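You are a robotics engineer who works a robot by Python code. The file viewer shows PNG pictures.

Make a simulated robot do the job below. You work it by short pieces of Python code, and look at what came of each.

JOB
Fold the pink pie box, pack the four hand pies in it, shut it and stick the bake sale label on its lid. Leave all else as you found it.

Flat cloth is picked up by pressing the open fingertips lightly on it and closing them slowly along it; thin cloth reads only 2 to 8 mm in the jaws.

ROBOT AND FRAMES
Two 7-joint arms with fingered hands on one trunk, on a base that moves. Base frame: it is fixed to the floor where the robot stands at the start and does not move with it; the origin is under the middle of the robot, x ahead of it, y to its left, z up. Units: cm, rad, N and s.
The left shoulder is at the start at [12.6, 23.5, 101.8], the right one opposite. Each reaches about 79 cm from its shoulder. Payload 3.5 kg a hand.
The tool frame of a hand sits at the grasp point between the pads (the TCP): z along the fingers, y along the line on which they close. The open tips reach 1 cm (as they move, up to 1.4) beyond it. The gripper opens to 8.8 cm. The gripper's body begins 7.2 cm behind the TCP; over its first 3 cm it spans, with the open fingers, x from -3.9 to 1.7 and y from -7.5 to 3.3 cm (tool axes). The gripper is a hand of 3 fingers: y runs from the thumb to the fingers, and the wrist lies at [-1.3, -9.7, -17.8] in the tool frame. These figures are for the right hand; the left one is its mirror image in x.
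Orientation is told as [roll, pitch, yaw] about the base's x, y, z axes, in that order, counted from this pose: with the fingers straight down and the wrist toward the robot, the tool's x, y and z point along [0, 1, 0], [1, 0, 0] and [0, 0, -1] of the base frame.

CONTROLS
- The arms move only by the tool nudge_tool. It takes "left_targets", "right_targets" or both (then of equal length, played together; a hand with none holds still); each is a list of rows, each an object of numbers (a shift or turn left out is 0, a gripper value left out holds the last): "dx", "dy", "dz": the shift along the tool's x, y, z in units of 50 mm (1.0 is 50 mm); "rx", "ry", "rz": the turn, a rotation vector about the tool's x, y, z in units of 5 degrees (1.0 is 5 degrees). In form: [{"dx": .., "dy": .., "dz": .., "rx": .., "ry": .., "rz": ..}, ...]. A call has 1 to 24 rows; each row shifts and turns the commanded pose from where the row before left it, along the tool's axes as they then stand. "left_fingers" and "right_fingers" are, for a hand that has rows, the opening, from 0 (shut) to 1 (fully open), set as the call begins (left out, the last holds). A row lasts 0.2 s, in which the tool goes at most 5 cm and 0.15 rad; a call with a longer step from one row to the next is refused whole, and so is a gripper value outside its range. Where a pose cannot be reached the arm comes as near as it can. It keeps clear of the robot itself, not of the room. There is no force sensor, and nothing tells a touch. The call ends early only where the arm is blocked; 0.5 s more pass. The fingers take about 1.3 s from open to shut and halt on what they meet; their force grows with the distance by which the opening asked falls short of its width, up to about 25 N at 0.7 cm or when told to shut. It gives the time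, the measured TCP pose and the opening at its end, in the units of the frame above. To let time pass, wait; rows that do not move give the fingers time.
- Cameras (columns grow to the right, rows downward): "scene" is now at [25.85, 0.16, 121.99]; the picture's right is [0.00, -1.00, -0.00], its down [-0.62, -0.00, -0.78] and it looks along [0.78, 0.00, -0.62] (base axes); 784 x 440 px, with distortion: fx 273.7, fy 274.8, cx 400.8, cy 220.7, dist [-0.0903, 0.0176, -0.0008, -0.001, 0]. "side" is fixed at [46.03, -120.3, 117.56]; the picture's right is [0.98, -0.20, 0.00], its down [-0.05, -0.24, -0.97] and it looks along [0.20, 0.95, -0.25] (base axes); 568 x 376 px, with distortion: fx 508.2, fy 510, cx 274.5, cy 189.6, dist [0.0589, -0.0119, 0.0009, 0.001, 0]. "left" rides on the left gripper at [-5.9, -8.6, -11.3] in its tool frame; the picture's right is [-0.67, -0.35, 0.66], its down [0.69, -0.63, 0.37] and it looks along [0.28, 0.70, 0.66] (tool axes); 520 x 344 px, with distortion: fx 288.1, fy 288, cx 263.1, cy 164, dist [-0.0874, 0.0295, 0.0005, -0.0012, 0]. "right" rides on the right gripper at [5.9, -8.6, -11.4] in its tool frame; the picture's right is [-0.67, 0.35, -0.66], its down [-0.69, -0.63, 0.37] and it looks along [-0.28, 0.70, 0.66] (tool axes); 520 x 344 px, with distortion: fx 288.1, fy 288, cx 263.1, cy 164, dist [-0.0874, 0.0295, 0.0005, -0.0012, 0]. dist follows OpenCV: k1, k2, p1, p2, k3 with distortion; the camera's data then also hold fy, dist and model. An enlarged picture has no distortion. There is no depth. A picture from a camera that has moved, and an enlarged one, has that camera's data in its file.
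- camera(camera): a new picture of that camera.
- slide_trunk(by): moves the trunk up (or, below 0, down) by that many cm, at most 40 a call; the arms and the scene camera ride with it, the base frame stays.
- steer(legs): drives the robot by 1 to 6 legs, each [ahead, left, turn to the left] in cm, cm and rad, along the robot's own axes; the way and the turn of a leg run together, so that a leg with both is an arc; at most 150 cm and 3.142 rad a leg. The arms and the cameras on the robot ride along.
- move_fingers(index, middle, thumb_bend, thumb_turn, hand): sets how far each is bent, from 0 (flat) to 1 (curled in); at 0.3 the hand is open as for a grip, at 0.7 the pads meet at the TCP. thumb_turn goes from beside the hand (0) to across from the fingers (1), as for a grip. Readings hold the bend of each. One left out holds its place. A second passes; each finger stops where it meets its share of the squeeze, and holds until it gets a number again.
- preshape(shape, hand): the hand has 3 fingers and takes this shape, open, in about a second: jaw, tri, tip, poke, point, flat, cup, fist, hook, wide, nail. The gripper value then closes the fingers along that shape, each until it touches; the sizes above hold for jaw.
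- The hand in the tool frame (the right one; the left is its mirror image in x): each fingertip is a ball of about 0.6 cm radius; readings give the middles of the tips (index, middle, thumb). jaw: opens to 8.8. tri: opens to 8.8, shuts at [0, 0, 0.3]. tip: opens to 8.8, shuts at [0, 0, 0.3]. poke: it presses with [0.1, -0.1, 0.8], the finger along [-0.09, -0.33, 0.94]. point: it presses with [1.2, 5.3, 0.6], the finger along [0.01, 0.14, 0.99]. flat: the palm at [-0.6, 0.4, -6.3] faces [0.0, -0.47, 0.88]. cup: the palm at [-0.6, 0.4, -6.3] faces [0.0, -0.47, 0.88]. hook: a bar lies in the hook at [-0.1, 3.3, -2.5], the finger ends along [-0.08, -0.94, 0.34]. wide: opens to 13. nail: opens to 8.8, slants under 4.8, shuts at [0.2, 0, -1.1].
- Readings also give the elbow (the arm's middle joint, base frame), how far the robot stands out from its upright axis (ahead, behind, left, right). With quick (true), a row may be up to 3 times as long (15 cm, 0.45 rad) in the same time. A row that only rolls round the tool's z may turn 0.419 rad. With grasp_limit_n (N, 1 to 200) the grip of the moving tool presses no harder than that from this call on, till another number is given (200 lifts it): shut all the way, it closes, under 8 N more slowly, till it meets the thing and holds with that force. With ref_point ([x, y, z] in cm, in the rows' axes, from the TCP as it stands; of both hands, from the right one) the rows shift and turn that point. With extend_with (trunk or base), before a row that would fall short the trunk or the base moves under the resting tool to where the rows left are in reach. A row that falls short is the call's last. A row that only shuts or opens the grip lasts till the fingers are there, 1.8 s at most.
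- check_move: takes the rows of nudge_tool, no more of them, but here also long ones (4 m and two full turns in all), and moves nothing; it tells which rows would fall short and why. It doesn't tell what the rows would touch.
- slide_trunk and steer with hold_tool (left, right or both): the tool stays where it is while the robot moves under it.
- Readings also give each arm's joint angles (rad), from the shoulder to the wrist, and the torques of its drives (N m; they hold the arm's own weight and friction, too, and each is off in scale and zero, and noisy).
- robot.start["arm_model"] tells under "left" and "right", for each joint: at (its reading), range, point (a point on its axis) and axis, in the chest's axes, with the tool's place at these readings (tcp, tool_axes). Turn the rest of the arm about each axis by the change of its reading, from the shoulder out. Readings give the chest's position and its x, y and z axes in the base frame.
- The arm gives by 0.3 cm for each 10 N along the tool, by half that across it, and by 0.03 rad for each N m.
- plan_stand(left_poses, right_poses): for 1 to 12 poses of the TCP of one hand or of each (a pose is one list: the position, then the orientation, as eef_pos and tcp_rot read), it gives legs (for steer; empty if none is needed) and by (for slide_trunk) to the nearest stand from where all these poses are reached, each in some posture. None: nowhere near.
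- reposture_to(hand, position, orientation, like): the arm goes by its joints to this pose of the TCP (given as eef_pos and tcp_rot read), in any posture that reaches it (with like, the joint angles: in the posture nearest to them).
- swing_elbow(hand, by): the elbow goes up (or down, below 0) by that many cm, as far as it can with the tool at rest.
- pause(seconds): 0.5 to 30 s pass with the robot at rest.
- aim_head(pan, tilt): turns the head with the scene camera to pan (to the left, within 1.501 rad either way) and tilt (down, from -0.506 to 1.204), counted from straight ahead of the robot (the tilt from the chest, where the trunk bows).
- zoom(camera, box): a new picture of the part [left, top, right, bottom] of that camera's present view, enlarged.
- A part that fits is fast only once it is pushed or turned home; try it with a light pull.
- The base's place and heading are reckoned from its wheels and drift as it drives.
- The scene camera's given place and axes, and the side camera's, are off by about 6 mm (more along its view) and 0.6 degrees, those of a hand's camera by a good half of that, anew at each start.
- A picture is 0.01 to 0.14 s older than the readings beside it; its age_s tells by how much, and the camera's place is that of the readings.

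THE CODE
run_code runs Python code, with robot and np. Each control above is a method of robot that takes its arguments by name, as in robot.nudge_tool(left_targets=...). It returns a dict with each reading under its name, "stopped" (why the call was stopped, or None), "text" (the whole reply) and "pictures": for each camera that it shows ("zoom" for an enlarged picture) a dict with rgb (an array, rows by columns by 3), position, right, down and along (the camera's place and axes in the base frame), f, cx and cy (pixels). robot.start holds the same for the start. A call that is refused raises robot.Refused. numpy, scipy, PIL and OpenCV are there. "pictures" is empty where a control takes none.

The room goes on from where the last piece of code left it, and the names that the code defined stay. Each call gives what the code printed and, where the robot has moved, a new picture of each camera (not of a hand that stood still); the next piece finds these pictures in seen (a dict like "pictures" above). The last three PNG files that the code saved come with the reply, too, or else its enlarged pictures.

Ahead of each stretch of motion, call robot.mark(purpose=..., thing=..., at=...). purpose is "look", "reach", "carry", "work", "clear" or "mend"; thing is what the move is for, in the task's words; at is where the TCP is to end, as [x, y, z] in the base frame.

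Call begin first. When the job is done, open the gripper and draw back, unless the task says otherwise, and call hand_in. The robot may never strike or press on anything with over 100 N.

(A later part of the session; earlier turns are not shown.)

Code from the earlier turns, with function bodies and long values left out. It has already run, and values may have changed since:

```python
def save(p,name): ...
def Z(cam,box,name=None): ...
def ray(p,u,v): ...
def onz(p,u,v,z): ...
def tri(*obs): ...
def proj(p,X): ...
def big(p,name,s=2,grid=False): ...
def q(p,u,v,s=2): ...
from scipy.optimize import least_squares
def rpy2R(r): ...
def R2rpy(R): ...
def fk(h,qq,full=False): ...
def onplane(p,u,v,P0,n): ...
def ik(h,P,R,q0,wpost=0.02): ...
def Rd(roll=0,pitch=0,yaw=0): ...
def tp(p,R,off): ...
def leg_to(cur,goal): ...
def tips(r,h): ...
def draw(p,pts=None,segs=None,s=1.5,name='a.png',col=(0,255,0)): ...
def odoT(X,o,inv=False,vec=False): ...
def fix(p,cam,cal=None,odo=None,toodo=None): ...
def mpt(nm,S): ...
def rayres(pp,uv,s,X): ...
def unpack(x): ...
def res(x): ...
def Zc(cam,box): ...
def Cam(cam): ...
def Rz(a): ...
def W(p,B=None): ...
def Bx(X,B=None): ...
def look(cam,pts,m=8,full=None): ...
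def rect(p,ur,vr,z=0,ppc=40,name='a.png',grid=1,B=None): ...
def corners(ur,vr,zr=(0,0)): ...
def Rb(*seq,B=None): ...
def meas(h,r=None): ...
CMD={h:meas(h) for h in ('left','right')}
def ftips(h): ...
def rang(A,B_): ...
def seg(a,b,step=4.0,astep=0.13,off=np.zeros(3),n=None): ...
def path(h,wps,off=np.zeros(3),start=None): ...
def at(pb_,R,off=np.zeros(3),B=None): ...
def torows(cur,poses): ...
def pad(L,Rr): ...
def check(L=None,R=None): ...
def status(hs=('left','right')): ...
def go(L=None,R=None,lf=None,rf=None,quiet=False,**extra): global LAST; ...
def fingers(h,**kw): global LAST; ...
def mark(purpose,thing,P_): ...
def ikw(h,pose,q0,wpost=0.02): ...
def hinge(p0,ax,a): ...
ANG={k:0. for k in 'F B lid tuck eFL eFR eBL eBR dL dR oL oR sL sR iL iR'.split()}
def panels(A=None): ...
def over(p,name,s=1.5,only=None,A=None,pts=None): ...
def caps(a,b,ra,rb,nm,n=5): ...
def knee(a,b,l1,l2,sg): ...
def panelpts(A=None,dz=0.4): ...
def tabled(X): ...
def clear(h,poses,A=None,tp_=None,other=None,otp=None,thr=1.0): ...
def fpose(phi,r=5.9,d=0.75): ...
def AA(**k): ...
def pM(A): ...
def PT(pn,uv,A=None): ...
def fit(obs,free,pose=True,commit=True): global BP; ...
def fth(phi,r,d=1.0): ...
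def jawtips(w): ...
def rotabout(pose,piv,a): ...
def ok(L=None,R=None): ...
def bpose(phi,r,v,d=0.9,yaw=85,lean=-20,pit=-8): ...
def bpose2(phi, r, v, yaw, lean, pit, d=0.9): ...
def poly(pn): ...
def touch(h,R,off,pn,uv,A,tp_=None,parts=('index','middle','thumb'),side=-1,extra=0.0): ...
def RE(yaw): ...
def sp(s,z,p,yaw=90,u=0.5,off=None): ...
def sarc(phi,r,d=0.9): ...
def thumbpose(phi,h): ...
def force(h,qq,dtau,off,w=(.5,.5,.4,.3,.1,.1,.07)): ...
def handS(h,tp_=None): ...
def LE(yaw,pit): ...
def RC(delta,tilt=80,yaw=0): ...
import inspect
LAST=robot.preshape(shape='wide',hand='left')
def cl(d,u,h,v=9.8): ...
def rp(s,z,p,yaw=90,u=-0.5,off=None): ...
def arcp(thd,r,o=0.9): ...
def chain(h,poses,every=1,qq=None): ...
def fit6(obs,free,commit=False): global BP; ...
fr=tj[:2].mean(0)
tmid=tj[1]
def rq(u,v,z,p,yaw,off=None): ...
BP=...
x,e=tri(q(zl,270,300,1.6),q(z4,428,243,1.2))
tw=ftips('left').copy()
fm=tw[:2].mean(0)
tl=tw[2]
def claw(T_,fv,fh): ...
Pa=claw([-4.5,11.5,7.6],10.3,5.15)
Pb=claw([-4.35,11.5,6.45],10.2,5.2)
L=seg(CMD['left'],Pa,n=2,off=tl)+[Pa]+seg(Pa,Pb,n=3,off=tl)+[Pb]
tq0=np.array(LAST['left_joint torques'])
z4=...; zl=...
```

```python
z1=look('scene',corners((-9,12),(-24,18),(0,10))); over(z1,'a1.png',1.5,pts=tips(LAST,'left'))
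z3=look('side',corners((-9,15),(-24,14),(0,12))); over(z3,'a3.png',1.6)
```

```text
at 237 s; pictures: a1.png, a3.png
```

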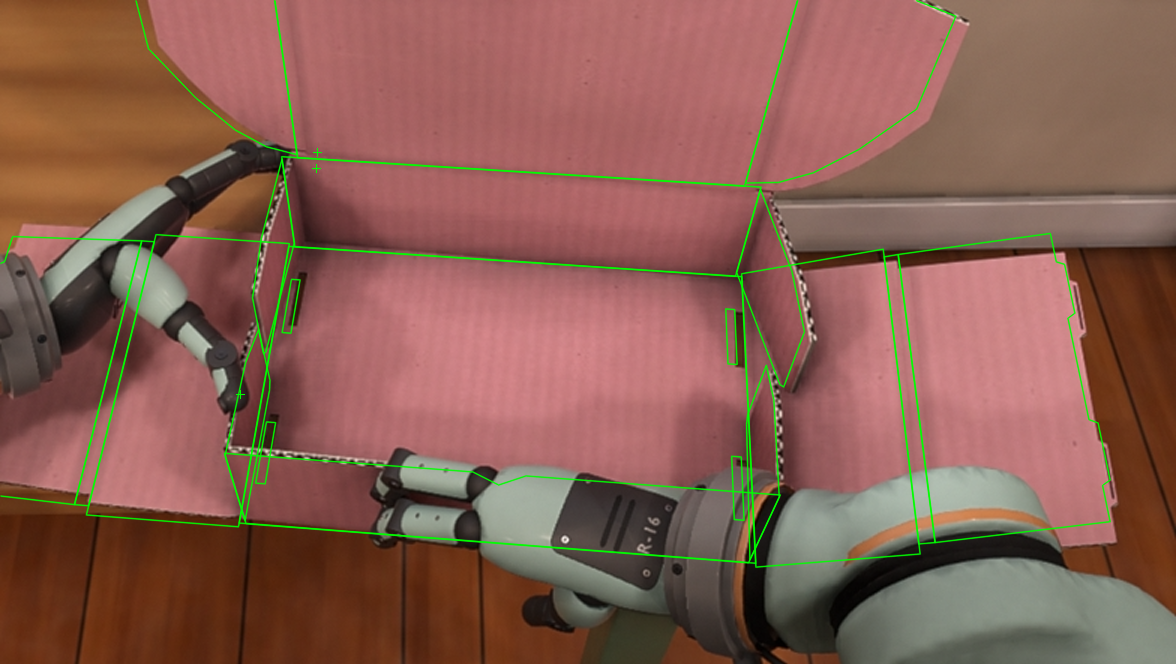

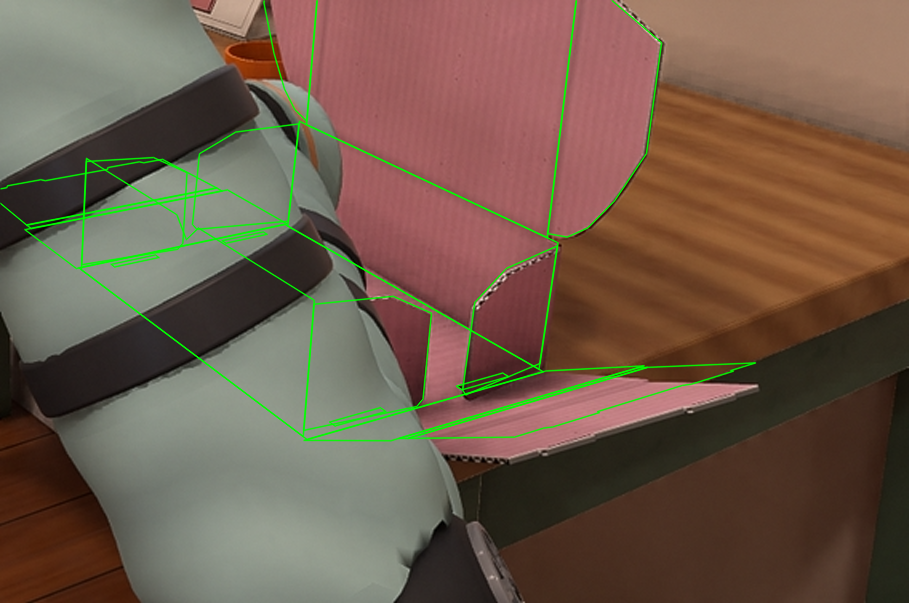

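```python
obs=[(z3,1.6,[('iR',(-7.08,-26.5),(508,458)),('iR',(7.08,-26.5),(756,385)),('B',(14.72,-11.5),(555,247)),('eBR',(12.97,-18.7),(476,309)),('eFR',(-12.97,-18.7),(430,313))]),
     (z1,1.5,[('F',(-14.75,11.5),(229,447)),('B',(14.72,11.5),(291,157)),('B',(14.72,-11.5),(770,191)),('oL',(-7.8,18.95),(92,503)),('oR',(7.8,-18.95),(897,260)),('iR',(-7.08,-26.5),(1116,542)),('iR',(7.08,-26.5),(1065,253)),('eBR',(12.97,-18.7),(812,339)),('eFR',(-12.97,-18.7),(773,369)),('base',(7.62,-11.5),(745,279)),('base',(7.62,11.5),(301,243)),('base',(5.62,11.15),(302,273)),('base',(2.47,-11.15),(739,367)),('base',(5.62,-11.15),(737,312))])]
fit(obs,['F','B','oR','eFR','eBR']); status()
c=CMD['left']; print('cmd tips',Bx(c[0]+tw@c[1].T).round(2).tolist())
T0=Bx(c[0]+c[1]@tl); F0=Bx(c[0]+c[1]@fm)
Pe=claw(T0+[0.65,-0.1,-0.2],F0[1]-0.1,F0[2])
w=[(rq(-10.5,1,5.5,25,68),3.5),(rq(-11,-12,6,33,74),4.5),(rq(-10,-24,4.2,44,80),4.5),(rq(-6,-26.3,3.6,48,82),4),(rp(-13.4,3.4,50,84,-0.5),3.5)]
R=path('right',w,off=tmid); n1=len(R)
clear('right',R,A=AA(oR=22),thr=0.9); print('-'); clear('right',R,A=AA(oR=38),thr=0.9)
R+=path('right',[(rp(*arcp(t,13.0),p,y),1.8) for t,p,y in ((27,53,86),(40,56,88),(54,59,90),(68,62,90),(80,62,90))],off=fr,start=R[-1])
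chain('right',R,3); L=seg(c,Pe,n=3)
ok(L,R)
```

```text
pose in T [-11.71 -14.84   0.  ] rot -6.8 {'F': 92.0, 'B': 86.2, 'oR': 23.2, 'eFR': 88.2, 'eBR': 74.2} res [0.05 0.09 0.16 0.07 0.05 0.09 0.15 0.13 0.1  0.15 0.06 0.13 0.1  0.05 0.08 0.15 0.12 0.06 0.05]
left tcp [2.09 9.88 5.88] err [-0.22 -0.04  0.19] [0.3 0.4 0. ] w 13.0 bend [0.14, 0.15, 0.0, 1.0]
   tips [[9.16, 10.53, 5.92], [9.15, 10.66, 4.57], [-4.82, 11.46, 6.99]] tq [6.11, 5.46, 2.22, 3.39, -0.35, -0.35, -0.22] q [0.32, 0.69, -0.58, 1.68, 2.17, -0.55, 0.24] elb [-32.  41.  14.]
right tcp [-10.11   1.15   3.93] err [0.18 0.03 0.22] [ 0.2  0.  -0.1] w 6.04 bend [0.42, 0.41, 0.43, 0.99]
   tips [[-9.58, 4.6, 5.22], [-8.2, 4.25, 5.29], [-11.2, -2.08, 2.12]] tq [3.6, 1.68, 3.18, 4.4, -0.03, 0.53, 0.05] q [0.25, 0.65, -0.81, 2.22, 0.85, -0.8, 0.08] elb [-26. -40.  13.]
cmd tips [[9.57, 10.68, 5.98], [9.38, 10.7, 4.42], [-4.68, 11.65, 6.45]]
[ 3.4 -3.6] [[10.22, 10.58, 5.98], [10.06, 10.6, 4.42], [-4.03, 11.55, 6.25]]
  right 8 {'middle/iR': 0.43}
  right 10 {'middle/iR': 0.47, 'index/iR': 0.56}
  right 11 {'middle/iR': 0.34, 'index/iR': 0.47}
-
0 [ 0.18  0.67 -0.79  2.28  0.81 -0.81  0.1 ] 0.0 0.0
3 [ 0.19  1.21 -0.92  2.32  1.01 -0.13 -0.26] 0.0 0.0
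6 [ 0.49  1.51 -1.42  1.96  0.17  0.88  0.07] 0.0 0.0
9 [ 0.54  1.38 -1.43  1.51 -0.11  1.41  0.07] 0.0 0.0
12 [ 0.68  1.22 -1.43  1.26 -0.2   1.56  0.17] 0.0 0.0
15 [ 0.71  1.23 -1.41  1.34 -0.2   1.58  0.19] 0.0 0.0
18 [ 0.75  1.23 -1.39  1.44 -0.15  1.53  0.22] 0.0 0.0
21 [ 0.78  1.21 -1.38  1.55 -0.07  1.39  0.26] 0.0 0.0
check n=22: every row is in reach
at 237 s; pictures: scene, side
```

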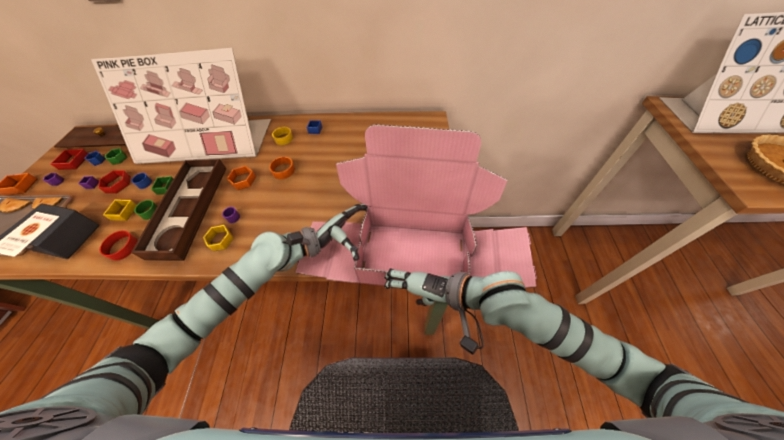

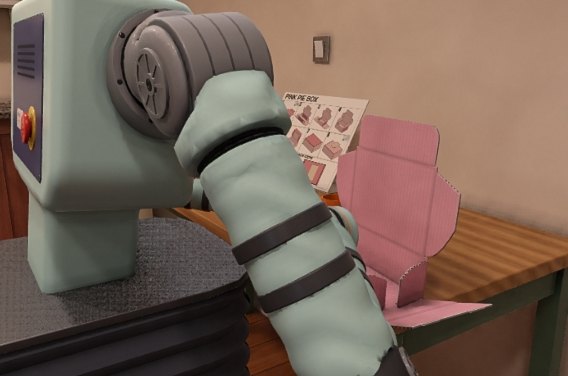

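```python
Pe=claw(T0+[0.65,-0.1,-0.2],10.25,F0[2]); L=seg(c,Pe,n=3)
mark('work','pink pie box: raise the right side wall',R[-1][0])
go(L=L,R=R+[R[-1]])
print(LAST['left_fingertips'],LAST['right_fingertips'])
ANG.update(oR=72,sR=6,iR=6,B=81,eBR=86,eFR=89)
z1=look('scene',corners((-9,12),(-20,18),(0,10))); over(z1,'a1.png',1.5,pts=tips(LAST,'left'))
z3=look('side',corners((-9,15),(-20,14),(0,14))); over(z3,'a3.png',1.6)
```

```text
[ 3.4 -4.9] [[10.19, 10.24, 5.98], [10.03, 10.26, 4.42], [-4.03, 11.55, 6.25]]
t 242.3
left tcp [2.75 9.65 6.14] err [-0.18 -0.    0.55] [ 0.2  1.6 -0. ] w 13.0 bend [0.13, 0.15, 0.0, 1.0]
   tips [[9.84, 10.13, 6.12], [9.82, 10.26, 4.77], [-4.08, 11.53, 6.89]] tq [3.39, 6.83, 0.26, 0.28, -1.73, -0.85, -1.06] q [0.35, 0.66, -0.58, 1.63, 2.21, -0.6, 0.24] elb [-31.  40.  14.]
right tcp [ -0.59 -17.22   9.81] err [ 0.11 -0.21  0.27] [ 0.3 -0.  -0.1] w 5.96 bend [0.43, 0.42, 0.43, 0.99]
   tips [[-1.12, -15.24, 12.92], [0.35, -15.24, 12.93], [-0.64, -18.84, 6.31]] tq [6.37, 6.95, 4.18, 0.78, 0.25, 0.56, 0.01] q [0.87, 1.23, -1.53, 1.57, 0.01, 1.43, 0.17] elb [-16. -49.  31.]
[[-0.4, 6.99, -1.18], [0.95, 7.08, -1.07], [0.09, -7.01, -1.29]] [[0.54, 3.67, 0.3], [-0.93, 3.68, 0.3], [0.05, -3.85, 0.19]]
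at 242 s; pictures: scene, right, left, side, a1.png, a3.png
```

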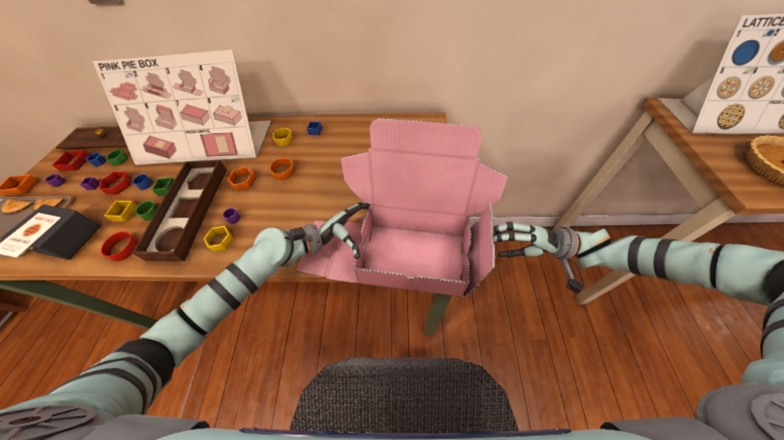

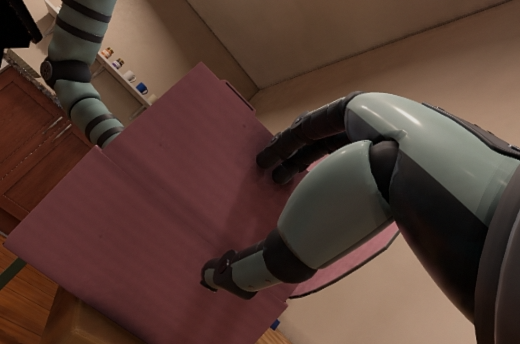

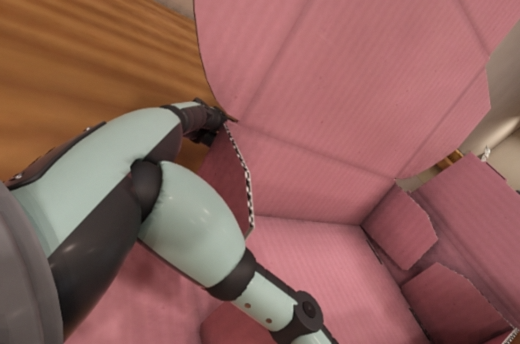

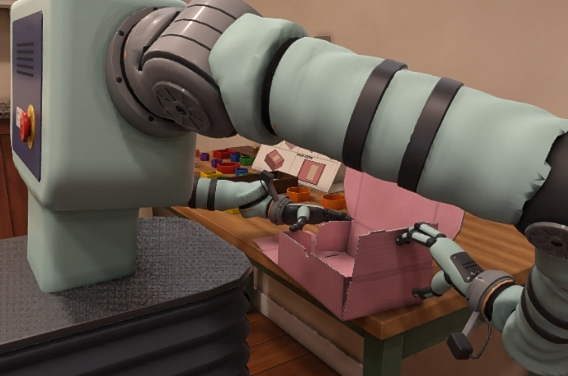

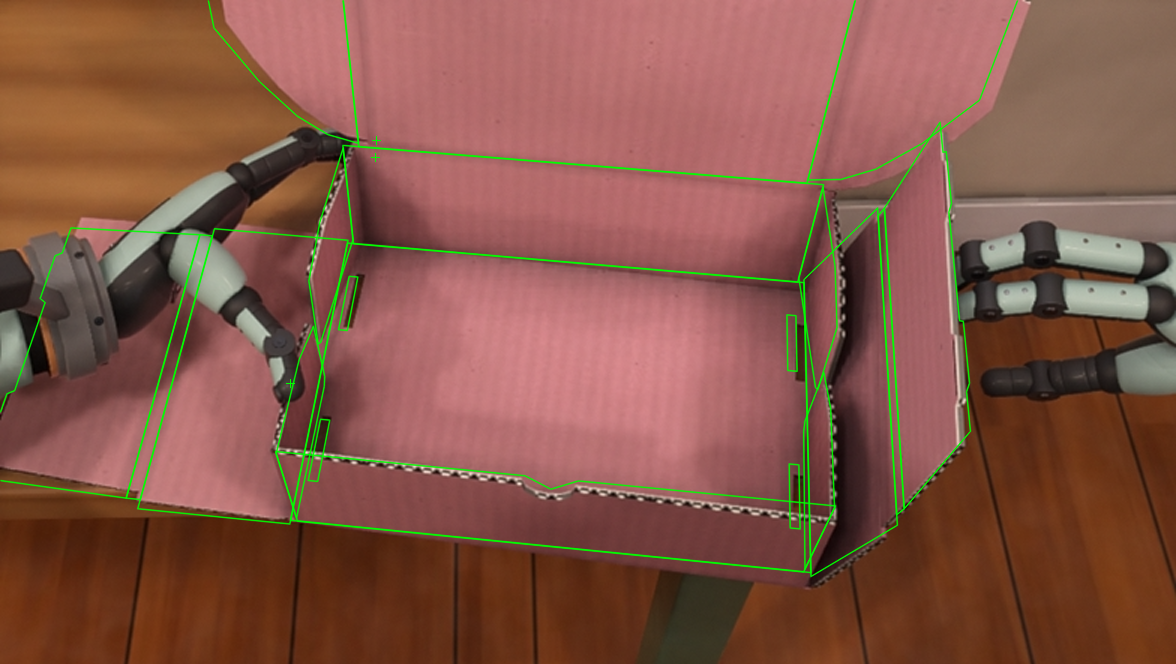

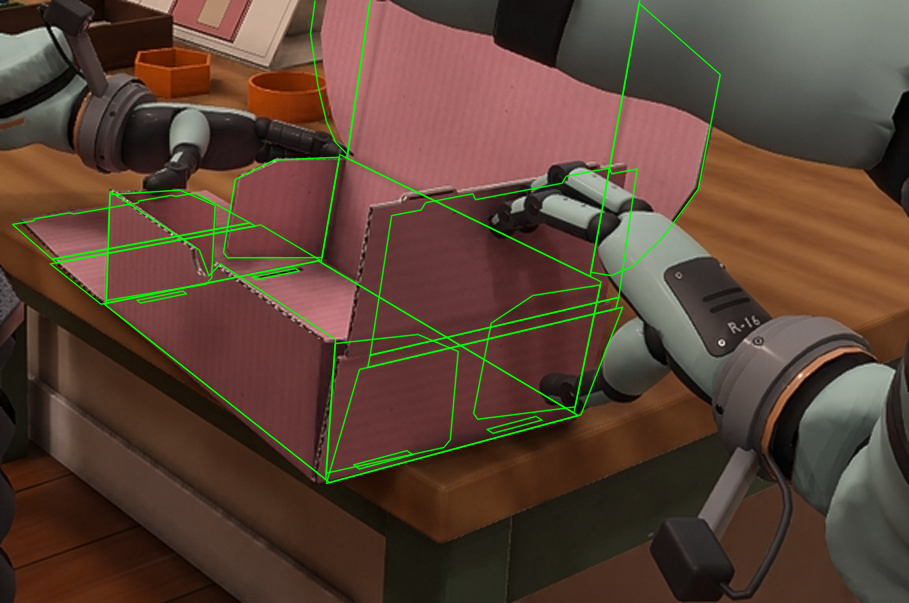

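```python
obs=[(z3,1.6,[('iR',(-7.08,-26.5),(371,207)),('iR',(7.08,-26.5),(626,164)),('oR',(-7.8,-18.95),(340,357)),('F',(-14.75,-11.5),(331,341)),('F',(-14.75,11.5),(112,193)),('B',(14.72,11.5),(341,156)),('base',(-7.62,-11.7),(317,479)),('eBL',(12.97,18.7),(238,177))]),
     (z1,1.5,[('F',(-14.75,11.5),(279,447)),('F',(-14.75,-11.5),(832,518)),('B',(14.72,11.5),(352,146)),('B',(14.72,-11.5),(833,191)),('oL',(-7.8,18.95),(140,497)),('iR',(-7.08,-26.5),(962,449)),('iR',(7.08,-26.5),(940,131)),('eBR',(12.97,-18.7),(840,338)),('eFR',(-12.97,-18.7),(826,386)),('base',(7.62,-11.5),(806,291)),('base',(7.62,11.5),(359,241)),('base',(5.62,11.15),(360,274)),('base',(2.47,-11.15),(801,380))])]
ANG.update(sR=2,iR=2)
fit(obs,['F','B','oR','iR','eFR','eBR','eBL']); status()
tj=ftips('right').copy(); fr=tj[:2].mean(0); th=tj[2]
def phi_for(F_,o=90):
    # total top fold at which a finger ball at (s,h) touches the inner wall's outer face
    best=None
    for ph in np.arange(0,185,0.5):
        M=pM(AA(oR=o,sR=ph/2,iR=ph/2))['iR']; x=(np.array([0,-11.82+F_[0],F_[1]])-M[:3,3])@M[:3,:3]
        if x[2]<=-0.9: return ph,round(-x[1]-19.62,2)
for p,hT in ((62,5.6),(50,5.6),(40,5.6),(30,5.5),(20,5.3),(10,5.0),(0,4.6),(0,4.0),(0,3.5),(0,3.0),(-8,3.5)):
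    P_,R_=rp(-0.9,hT,p,90,-2,off=th); F_=Bx(P_+R_@fr); r_=phi_for((F_[1]+11.82,F_[2])); print(p,hT,np.round([F_[1]+11.82,F_[2]],2),r_)
    clear('right',[(P_,R_)],A=AA(oR=90,sR=r_[0]/2,iR=r_[0]/2,B=87,eBR=89.5,eFR=89.5),thr=0.6)
```

```text
pose in T [-11.94 -15.02   0.  ] rot -8.4 {'F': 92.7, 'B': 81.0, 'oR': 79.1, 'iR': -0.5, 'eFR': 89.5, 'eBR': 86.8, 'eBL': 85.3} res [0.16 0.11 0.16 0.18 0.16 0.24 0.2  0.12 0.12 0.16 0.1  0.15 0.21 0.23 0.03 0.01 0.15 0.03 0.13 0.06 0.17]
left tcp [2.69 9.93 6.14] err [-0.18 -0.01  0.55] [ 0.2  1.6 -0. ] w 13.0 bend [0.13, 0.15, 0.0, 1.0]
   tips [[9.75, 10.61, 6.12], [9.73, 10.74, 4.77], [-4.2, 11.62, 6.89]] tq [3.39, 6.83, 0.26, 0.28, -1.73, -0.85, -1.06] q [0.35, 0.66, -0.58, 1.63, 2.21, -0.6, 0.24] elb [-32.  39.  14.]
right tcp [  0.1  -17.02   9.81] err [ 0.11 -0.2   0.27] [ 0.3  0.  -0.1] w 5.96 bend [0.43, 0.42, 0.43, 0.99]
   tips [[-0.49, -15.06, 12.92], [0.98, -15.02, 12.93], [0.09, -18.64, 6.31]] tq [6.37, 6.95, 4.18, 0.78, 0.25, 0.56, 0.01] q [0.87, 1.23, -1.53, 1.57, 0.01, 1.43, 0.17] elb [-14. -49.  31.]
62 5.6 [ 2.73 12.19] (np.float64(40.0), np.float64(5.0))
  right 0 {'thumb/oR': 0.22, 'index/iR': 0.39, 'middle/iR': 0.39}
50 5.6 [ 4.02 11.29] (np.float64(56.5), np.float64(5.06))
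  right 0 {'thumb/oR': 0.22, 'index/iR': 0.38, 'middle/iR': 0.38}
40 5.6 [ 4.94 10.35] (np.float64(69.5), np.float64(5.2))
  right 0 {'thumb/oR': 0.22, 'index/iR': 0.34, 'middle/iR': 0.34}
30 5.5 [5.67 9.17] (np.float64(83.5), np.float64(5.37))
  right 0 {'thumb/oR': 0.23, 'index/iR': 0.38, 'middle/iR': 0.39}
20 5.3 [6.21 7.77] (np.float64(97.5), np.float64(5.63))
  right 0 {'thumb/oR': 0.23, 'index/iR': 0.37, 'middle/iR': 0.38}
10 5.0 [6.53 6.2 ] (np.float64(111.0), np.float64(6.05))
  right 0 {'thumb/oR': 0.24, 'index/iR': 0.35, 'middle/iR': 0.36}
0 4.6 [6.62 4.49] (np.float64(124.0), np.float64(6.65))
  right 0 {'thumb/oR': 0.21, 'index/iR': 0.37, 'middle/iR': 0.37}
0 4.0 [6.62 3.89] (np.float64(128.0), np.float64(6.92))
  right 0 {'thumb/oR': 0.2, 'index/iR': 0.35, 'middle/iR': 0.36}
0 3.5 [6.62 3.39] (np.float64(131.0), np.float64(7.18))
  right 0 {'thumb/oR': 0.2, 'index/iR': 0.37, 'middle/iR': 0.4}
0 3.0 [6.62 2.89] (np.float64(134.0), np.float64(7.45))
  right 0 {'thumb/oR': 0.2, 'index/iR': 0.42, 'middle/iR': 0.53}
-8 3.5 [6.54 2.34] (np.float64(137.5), np.float64(7.7))
  right 0 {'thumb/oR': -0.3, 'index/iR': 0.53}
at 242 s; pictures: none, as the robot has not moved
```

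```python
CMD['right']=meas('right')
tj=np.array([[0.53,3.07,0.45],[-0.92,3.07,0.42],[0.03,-3.17,0.33]]); fr=tj[:2].mean(0); th=tj[2]
w=[(rp(-4.2,6.6,62,90,-1.2,off=th),1.6),(rp(-0.9,5.9,58,90,-2,off=th),1.4),(rp(-0.85,5.6,30,90,-2,off=th),2),(rp(-0.85,4.5,3,90,-2,off=th),2)]
R=path('right',w,off=th)
c=CMD['left']; Pt=(c[0]+Rz(BP[3])@np.array([-0.25,-0.1,0]),c[1]); L=seg(c,Pt,n=2)
As=[]
for P_,R_ in R:
    F_=Bx(P_+R_@fr); r_=phi_for((F_[1]+11.82,F_[2])); ph=r_[0] if r_ else 0; As.append(AA(oR=90,sR=ph/2,iR=ph/2,B=87,eBR=89.5,eFR=89.5)); print(r_,end=' ')
print(); clear('right',R[4:],A=As[4:],tp_=tj,thr=0.15); clear('right',R[-1:],A=As[-1],tp_=tj,thr=2.5)
if ok(L,R):
    mark('work','pink pie box: roll the right side wall over the ears',R[-1][0])
    go(L=L,R=R,lf=0.935,rf=0.57)
    print(LAST['left_fingertips'],LAST['right_fingertips'])
    ANG.update(oR=90,sR=63,iR=63,B=87,eBR=89.5,eFR=89.5)
    z1=look('scene',corners((-9,12),(-20,18),(0,10))); over(z1,'a1.png',1.5,pts=tips(LAST,'right'))
    z3=look('side',corners((-9,15),(-16,14),(0,10))); over(z3,'a3.png',1.6)
    pl=Zc('left',[300,150,520,344]); over(pl,'a_left.png',2)
```

```text
(np.float64(0.0), np.float64(4.39)) (np.float64(0.0), np.float64(4.26)) (np.float64(13.0), np.float64(3.85)) (np.float64(30.5), np.float64(3.72)) (np.float64(46.5), np.float64(3.95)) (np.float64(57.5), np.float64(3.91)) (np.float64(68.0), np.float64(3.94)) (np.float64(78.5), np.float64(4.02)) (np.float64(88.5), np.float64(4.16)) (np.float64(100.5), np.float64(4.31)) (np.float64(111.0), np.float64(4.59)) (np.float64(120.5), np.float64(4.96)) (np.float64(129.0), np.float64(5.41)) 
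  right 0 {'thumb/oR': 0.18, 'index/iR': 0.35, 'middle/iR': 0.38}
check n=13: every row is in reach
t 245.4
left tcp [2.51 9.88 5.97] err [-0.1   0.04  0.38] [-0.2  0.6 -0.2] w 11.57 bend [0.2, 0.21, 0.0, 1.0]
   tips [[8.9, 10.1, 6.09], [8.86, 10.18, 4.74], [-3.68, 10.85, 7.07]] tq [5.48, 5.51, 2.04, 2.73, -0.32, -0.5, -0.28] q [0.34, 0.65, -0.56, 1.64, 2.21, -0.61, 0.2] elb [-32.  39.  14.]
right tcp [-2.06 -9.27  4.89] err [-0.09  0.25 -0.11] [ 0.2 -0.  -0.3] w 5.07 bend [0.47, 0.47, 0.47, 1.0]
   tips [[-2.53, -6.16, 4.75], [-1.12, -6.08, 4.79], [-2.14, -12.51, 4.5]] tq [7.11, 1.46, 3.26, 0.05, 0.04, 0.09, -0.03] q [1.76, 1.0, -2.25, 2.05, 0.32, 0.02, 1.01] elb [ -5. -38.  44.]
[[-0.45, 6.34, -0.7], [0.89, 6.39, -0.55], [-0.55, -6.3, -0.69]] [[0.49, 3.1, 0.31], [-0.92, 3.19, 0.28], [0.06, -3.25, 0.21]]
at 246 s; pictures: scene, right, left, side, a1.png, a3.png, a_left.png
```

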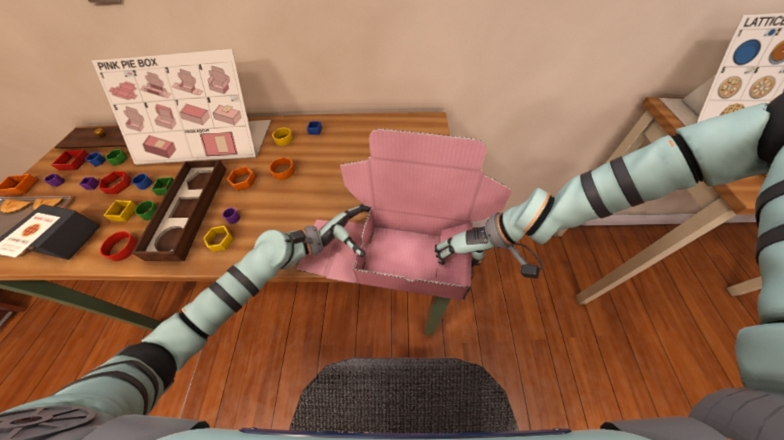

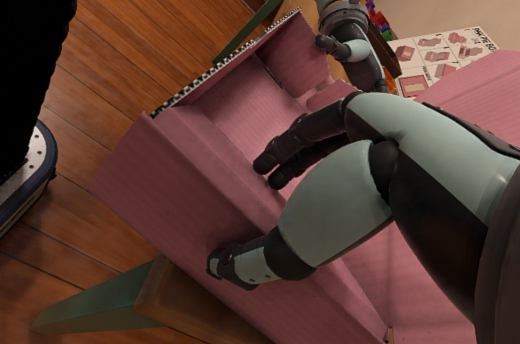

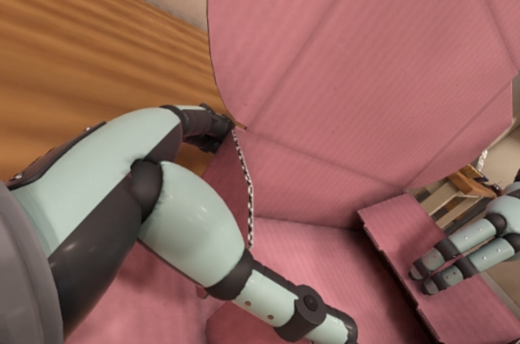

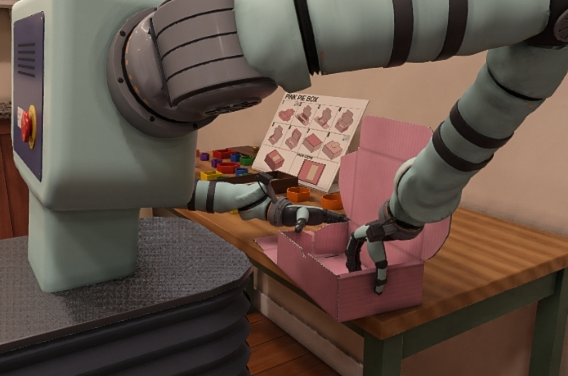

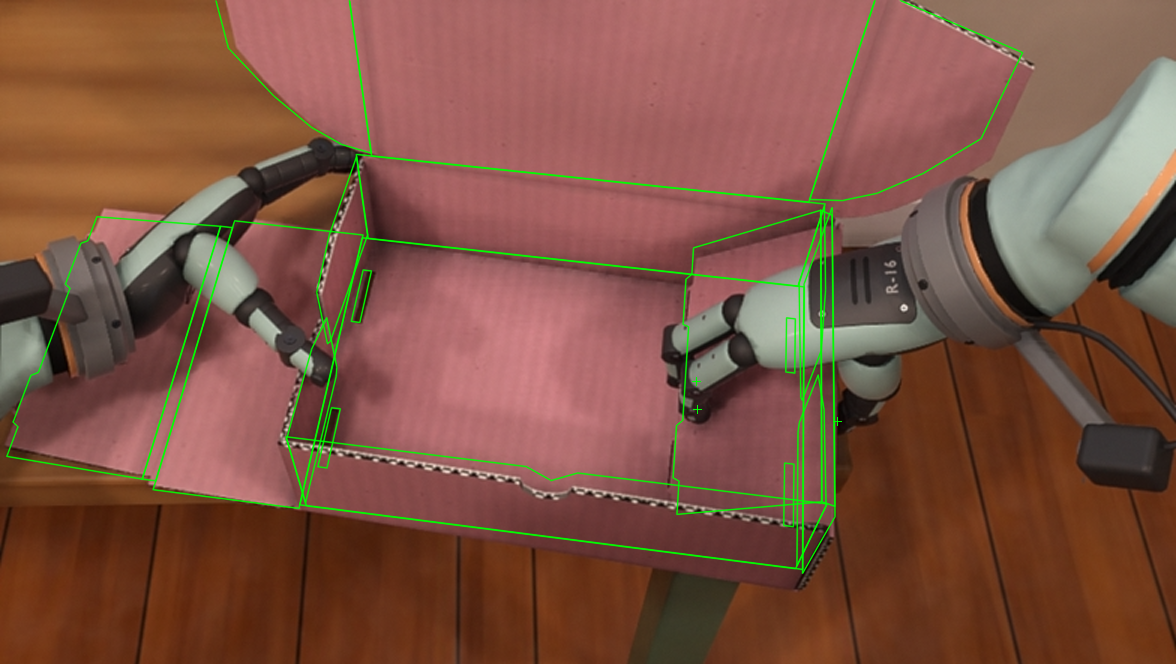

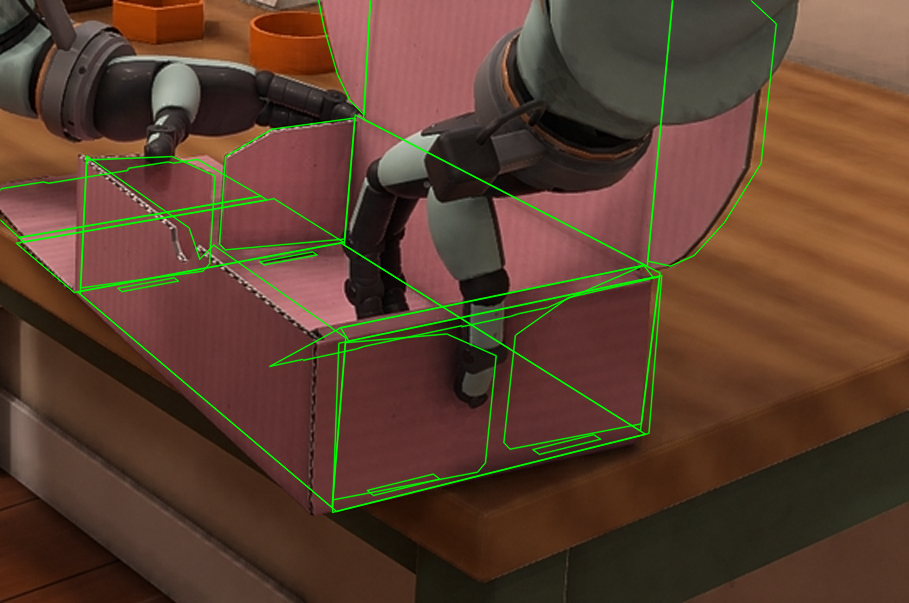

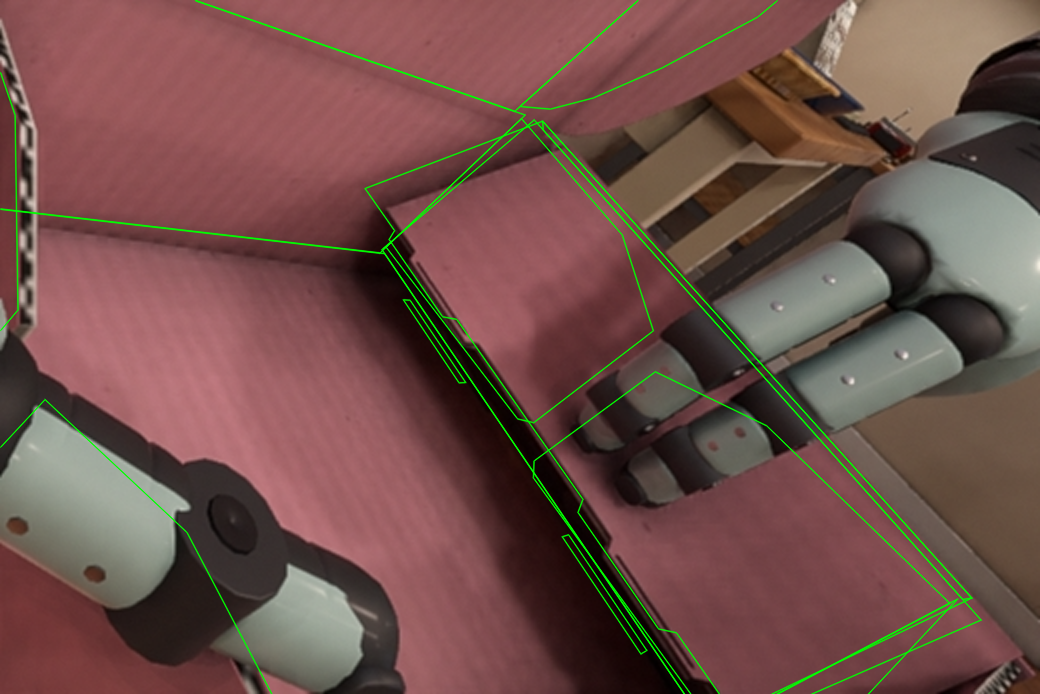

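```python
obs=[(z3,1.6,[('oR',(-7.8,-18.95),(318,341)),('oR',(7.8,-18.95),(652,281)),('F',(-14.75,11.5),(82,158)),('B',(14.72,11.5),(357,119)),('base',(-7.7,-11.82),(314,510)),('eBL',(12.97,18.7),(224,157))]),
     (z1,1.5,[('F',(-14.75,11.5),(285,438)),('F',(-14.75,-11.5),(823,527)),('B',(14.72,11.5),(361,157)),('oR',(7.8,-18.95),(835,222)),('oR',(-7.8,-18.95),(830,533)),('oL',(-7.8,18.95),(152,482)),('iL',(7.08,26.5),(104,210)),('iR',(7.08,-26.5,-0.3),(694,261)),('base',(7.62,11.5),(369,239)),('base',(5.62,11.15),(371,270)),('base',(-7.7,-11.82),(801,586))])]
fit(obs,['F','B','oR','iR','eBL']); status()
over(z1,'a1.png',1.5,pts=tips(LAST,'right')); over(z3,'a3.png',1.6,pts=tips(LAST,'right')); over(Cam('right'),'a_right.png',2,pts=tips(LAST,'right'))
```

```text
pose in T [-12.33 -15.04   0.  ] rot -10.2 {'F': 91.3, 'B': 87.6, 'oR': 91.0, 'iR': 65.4, 'eBL': 84.1} res [0.09 0.09 0.14 0.13 0.14 0.02 0.18 0.13 0.06 0.08 0.11 0.13 0.03 0.19 0.24 0.07 0.12]
left tcp [ 2.58 10.05  5.97] err [-0.11  0.04  0.38] [-0.2  0.6 -0.2] w 11.57 bend [0.2, 0.21, 0.0, 1.0]
   tips [[8.96, 10.46, 6.09], [8.92, 10.55, 4.74], [-3.63, 10.82, 7.07]] tq [5.48, 5.51, 2.04, 2.73, -0.32, -0.5, -0.28] q [0.34, 0.65, -0.56, 1.64, 2.21, -0.61, 0.2] elb [-33.  38.  14.]
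right tcp [-1.39 -9.24  4.89] err [-0.1   0.24 -0.11] [ 0.2  0.  -0.3] w 5.07 bend [0.47, 0.47, 0.47, 1.0]
   tips [[-1.96, -6.14, 4.75], [-0.55, -6.02, 4.79], [-1.36, -12.47, 4.5]] tq [7.11, 1.46, 3.26, 0.05, 0.04, 0.09, -0.03] q [1.76, 1.0, -2.25, 2.05, 0.32, 0.02, 1.01] elb [ -3. -38.  44.]
at 246 s; pictures: a1.png, a3.png, a_right.png
```

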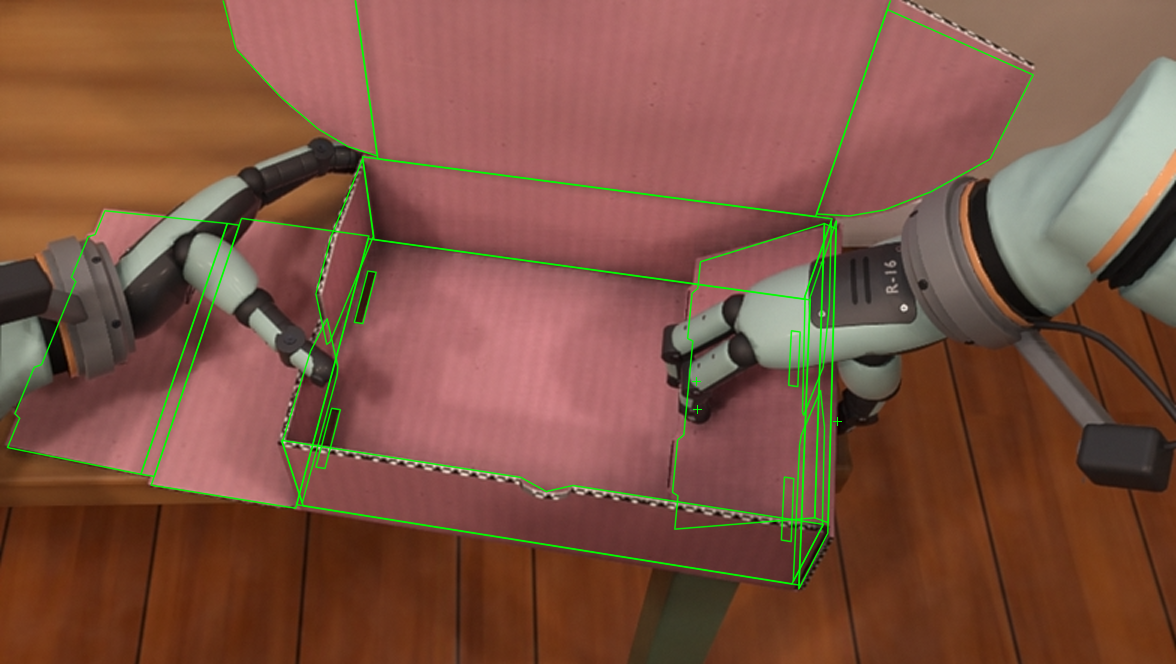

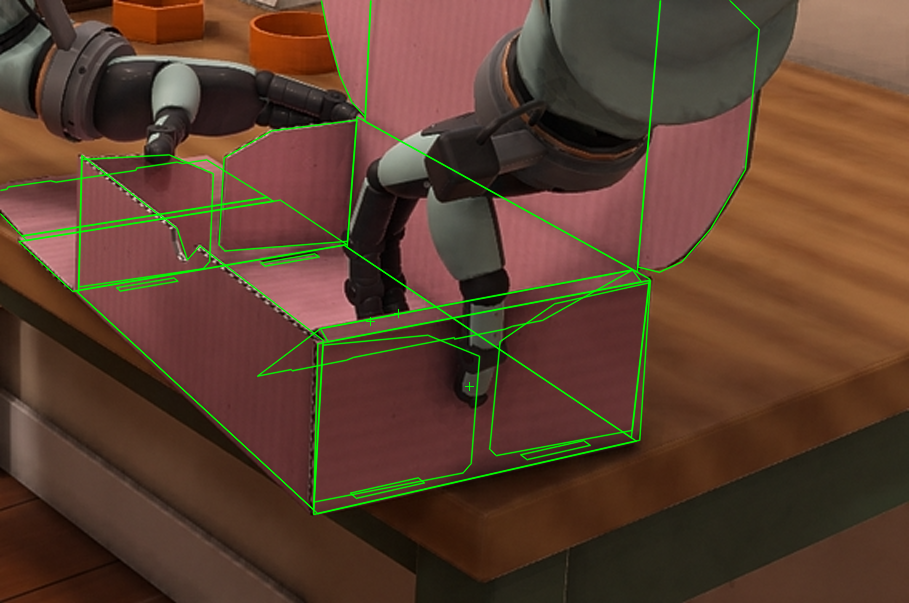

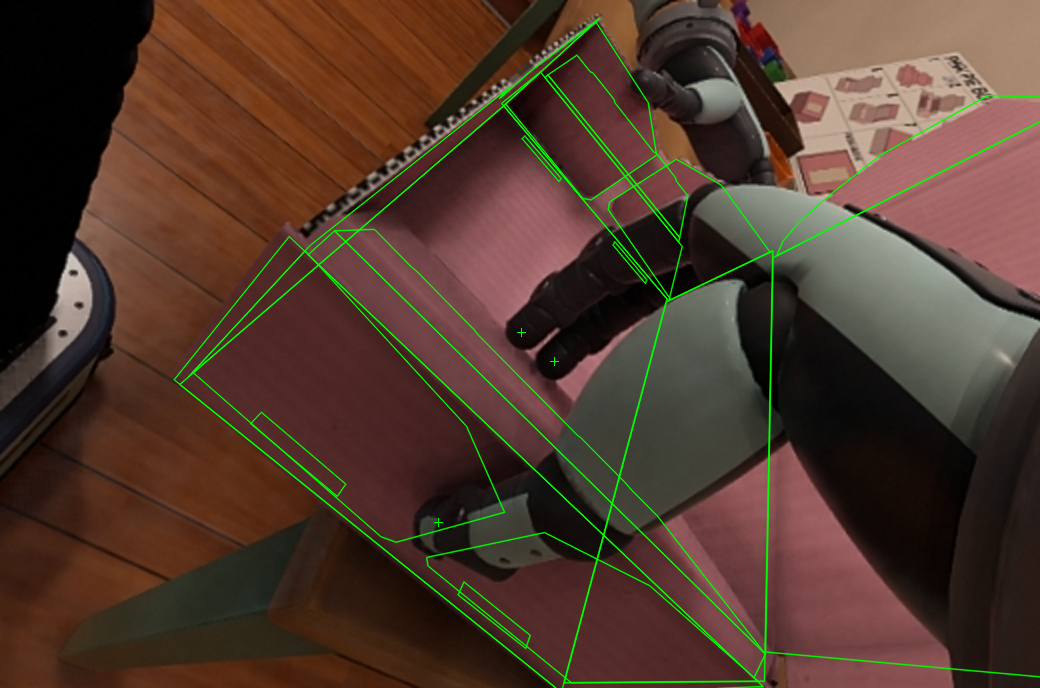

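```python
CMD['right']=meas('right'); Z0=np.zeros(3)
rows=[rp(1.8,4.4,2,90,-1.3,off=Z0),rp(1.05,3.85,1,90,-1.3,off=Z0),rp(0.5,3.4,0,90,-1.3,off=Z0),rp(0.4,3.3,0,90,-1.3,off=Z0)]
rows+=[rows[-1]]*4+[rp(0.4,3.1,0,90,-1.3,off=Z0),rp(0.4,2.9,0,90,-1.3,off=Z0)]*1
rows+=[rows[-1]]
mark('work','pink pie box: press the right inner wall home',rows[-1][0])
go(R=rows,rf=0.0,grasp_limit_n=16)
print(LAST['text'][:300]); print(LAST['right_fingertips'])
ANG.update(oR=90,sR=90,iR=90,B=87,eBR=89.5,eFR=89.5)
z1=look('scene',corners((-9,12),(-20,18),(0,10))); over(z1,'a1.png',1.5,pts=tips(LAST,'right'))
z3=look('side',corners((-9,15),(-16,14),(0,10))); over(z3,'a3.png',1.6)
pl=Zc('left',[300,150,520,344]); big(pl,name='a_left.png') if False else over(pl,'a_left.png',2,only=[])
```

```text
t 248.3
left tcp [2.48 9.92 5.88] err [-0.21 -0.09  0.29] [ 0.3  1.1 -0.1] w 12.24 bend [0.17, 0.19, 0.0, 1.0]
   tips [[9.16, 10.53, 6.06], [9.13, 10.7, 4.63], [-4.25, 11.05, 6.87]] tq [4.26, 6.65, 1.07, 0.69, -1.32, -0.48, -0.7] q [0.34, 0.66, -0.58, 1.64, 2.2, -0.6, 0.23] elb [-33.  38.  14.]
right tcp [ -1.26 -11.51   2.83] err [ 0.04 -0.09 -0.07] [-0.2  0.1  0.3] w 1.93 bend [0.65, 0.63, 0.62, 1.0]
   tips [[-1.75, -10.22, 2.59], [-0.39, -10.07, 2.53], [-1.26, -12.5, 2.8]] tq [7.82, 1.25, 4.42, 0.25, 0.11, 0.56, 0.07] q [1.75, 0.99, -2.3, 2.03, 0.32, -0.0, 1.0] elb [ -3. -38.  44.]
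time: 248.3
left_eef_pos: [75.48, -30.74, 84.07]
left_tcp_rot: [-1.392, 0.079, 0.172]
left_width: 12.24
left_shape: wide
left_bend: [0.17, 0.19, 0.0, 1.0]
left_fingertips: [[-0.55, 6.63, -0.91], [0.88, 6.71, -0.82], [-0.28, -6.81, -1.0]]
left_joint angles: [0.344, 0.663, -0.579, 1.642, 2.201, -0.602
[[0.49, 1.3, 0.24], [-0.88, 1.44, 0.29], [0.01, -0.99, 0.03]]
at 249 s; pictures: scene, right, left, side, a1.png, a3.png, a_left.png
```

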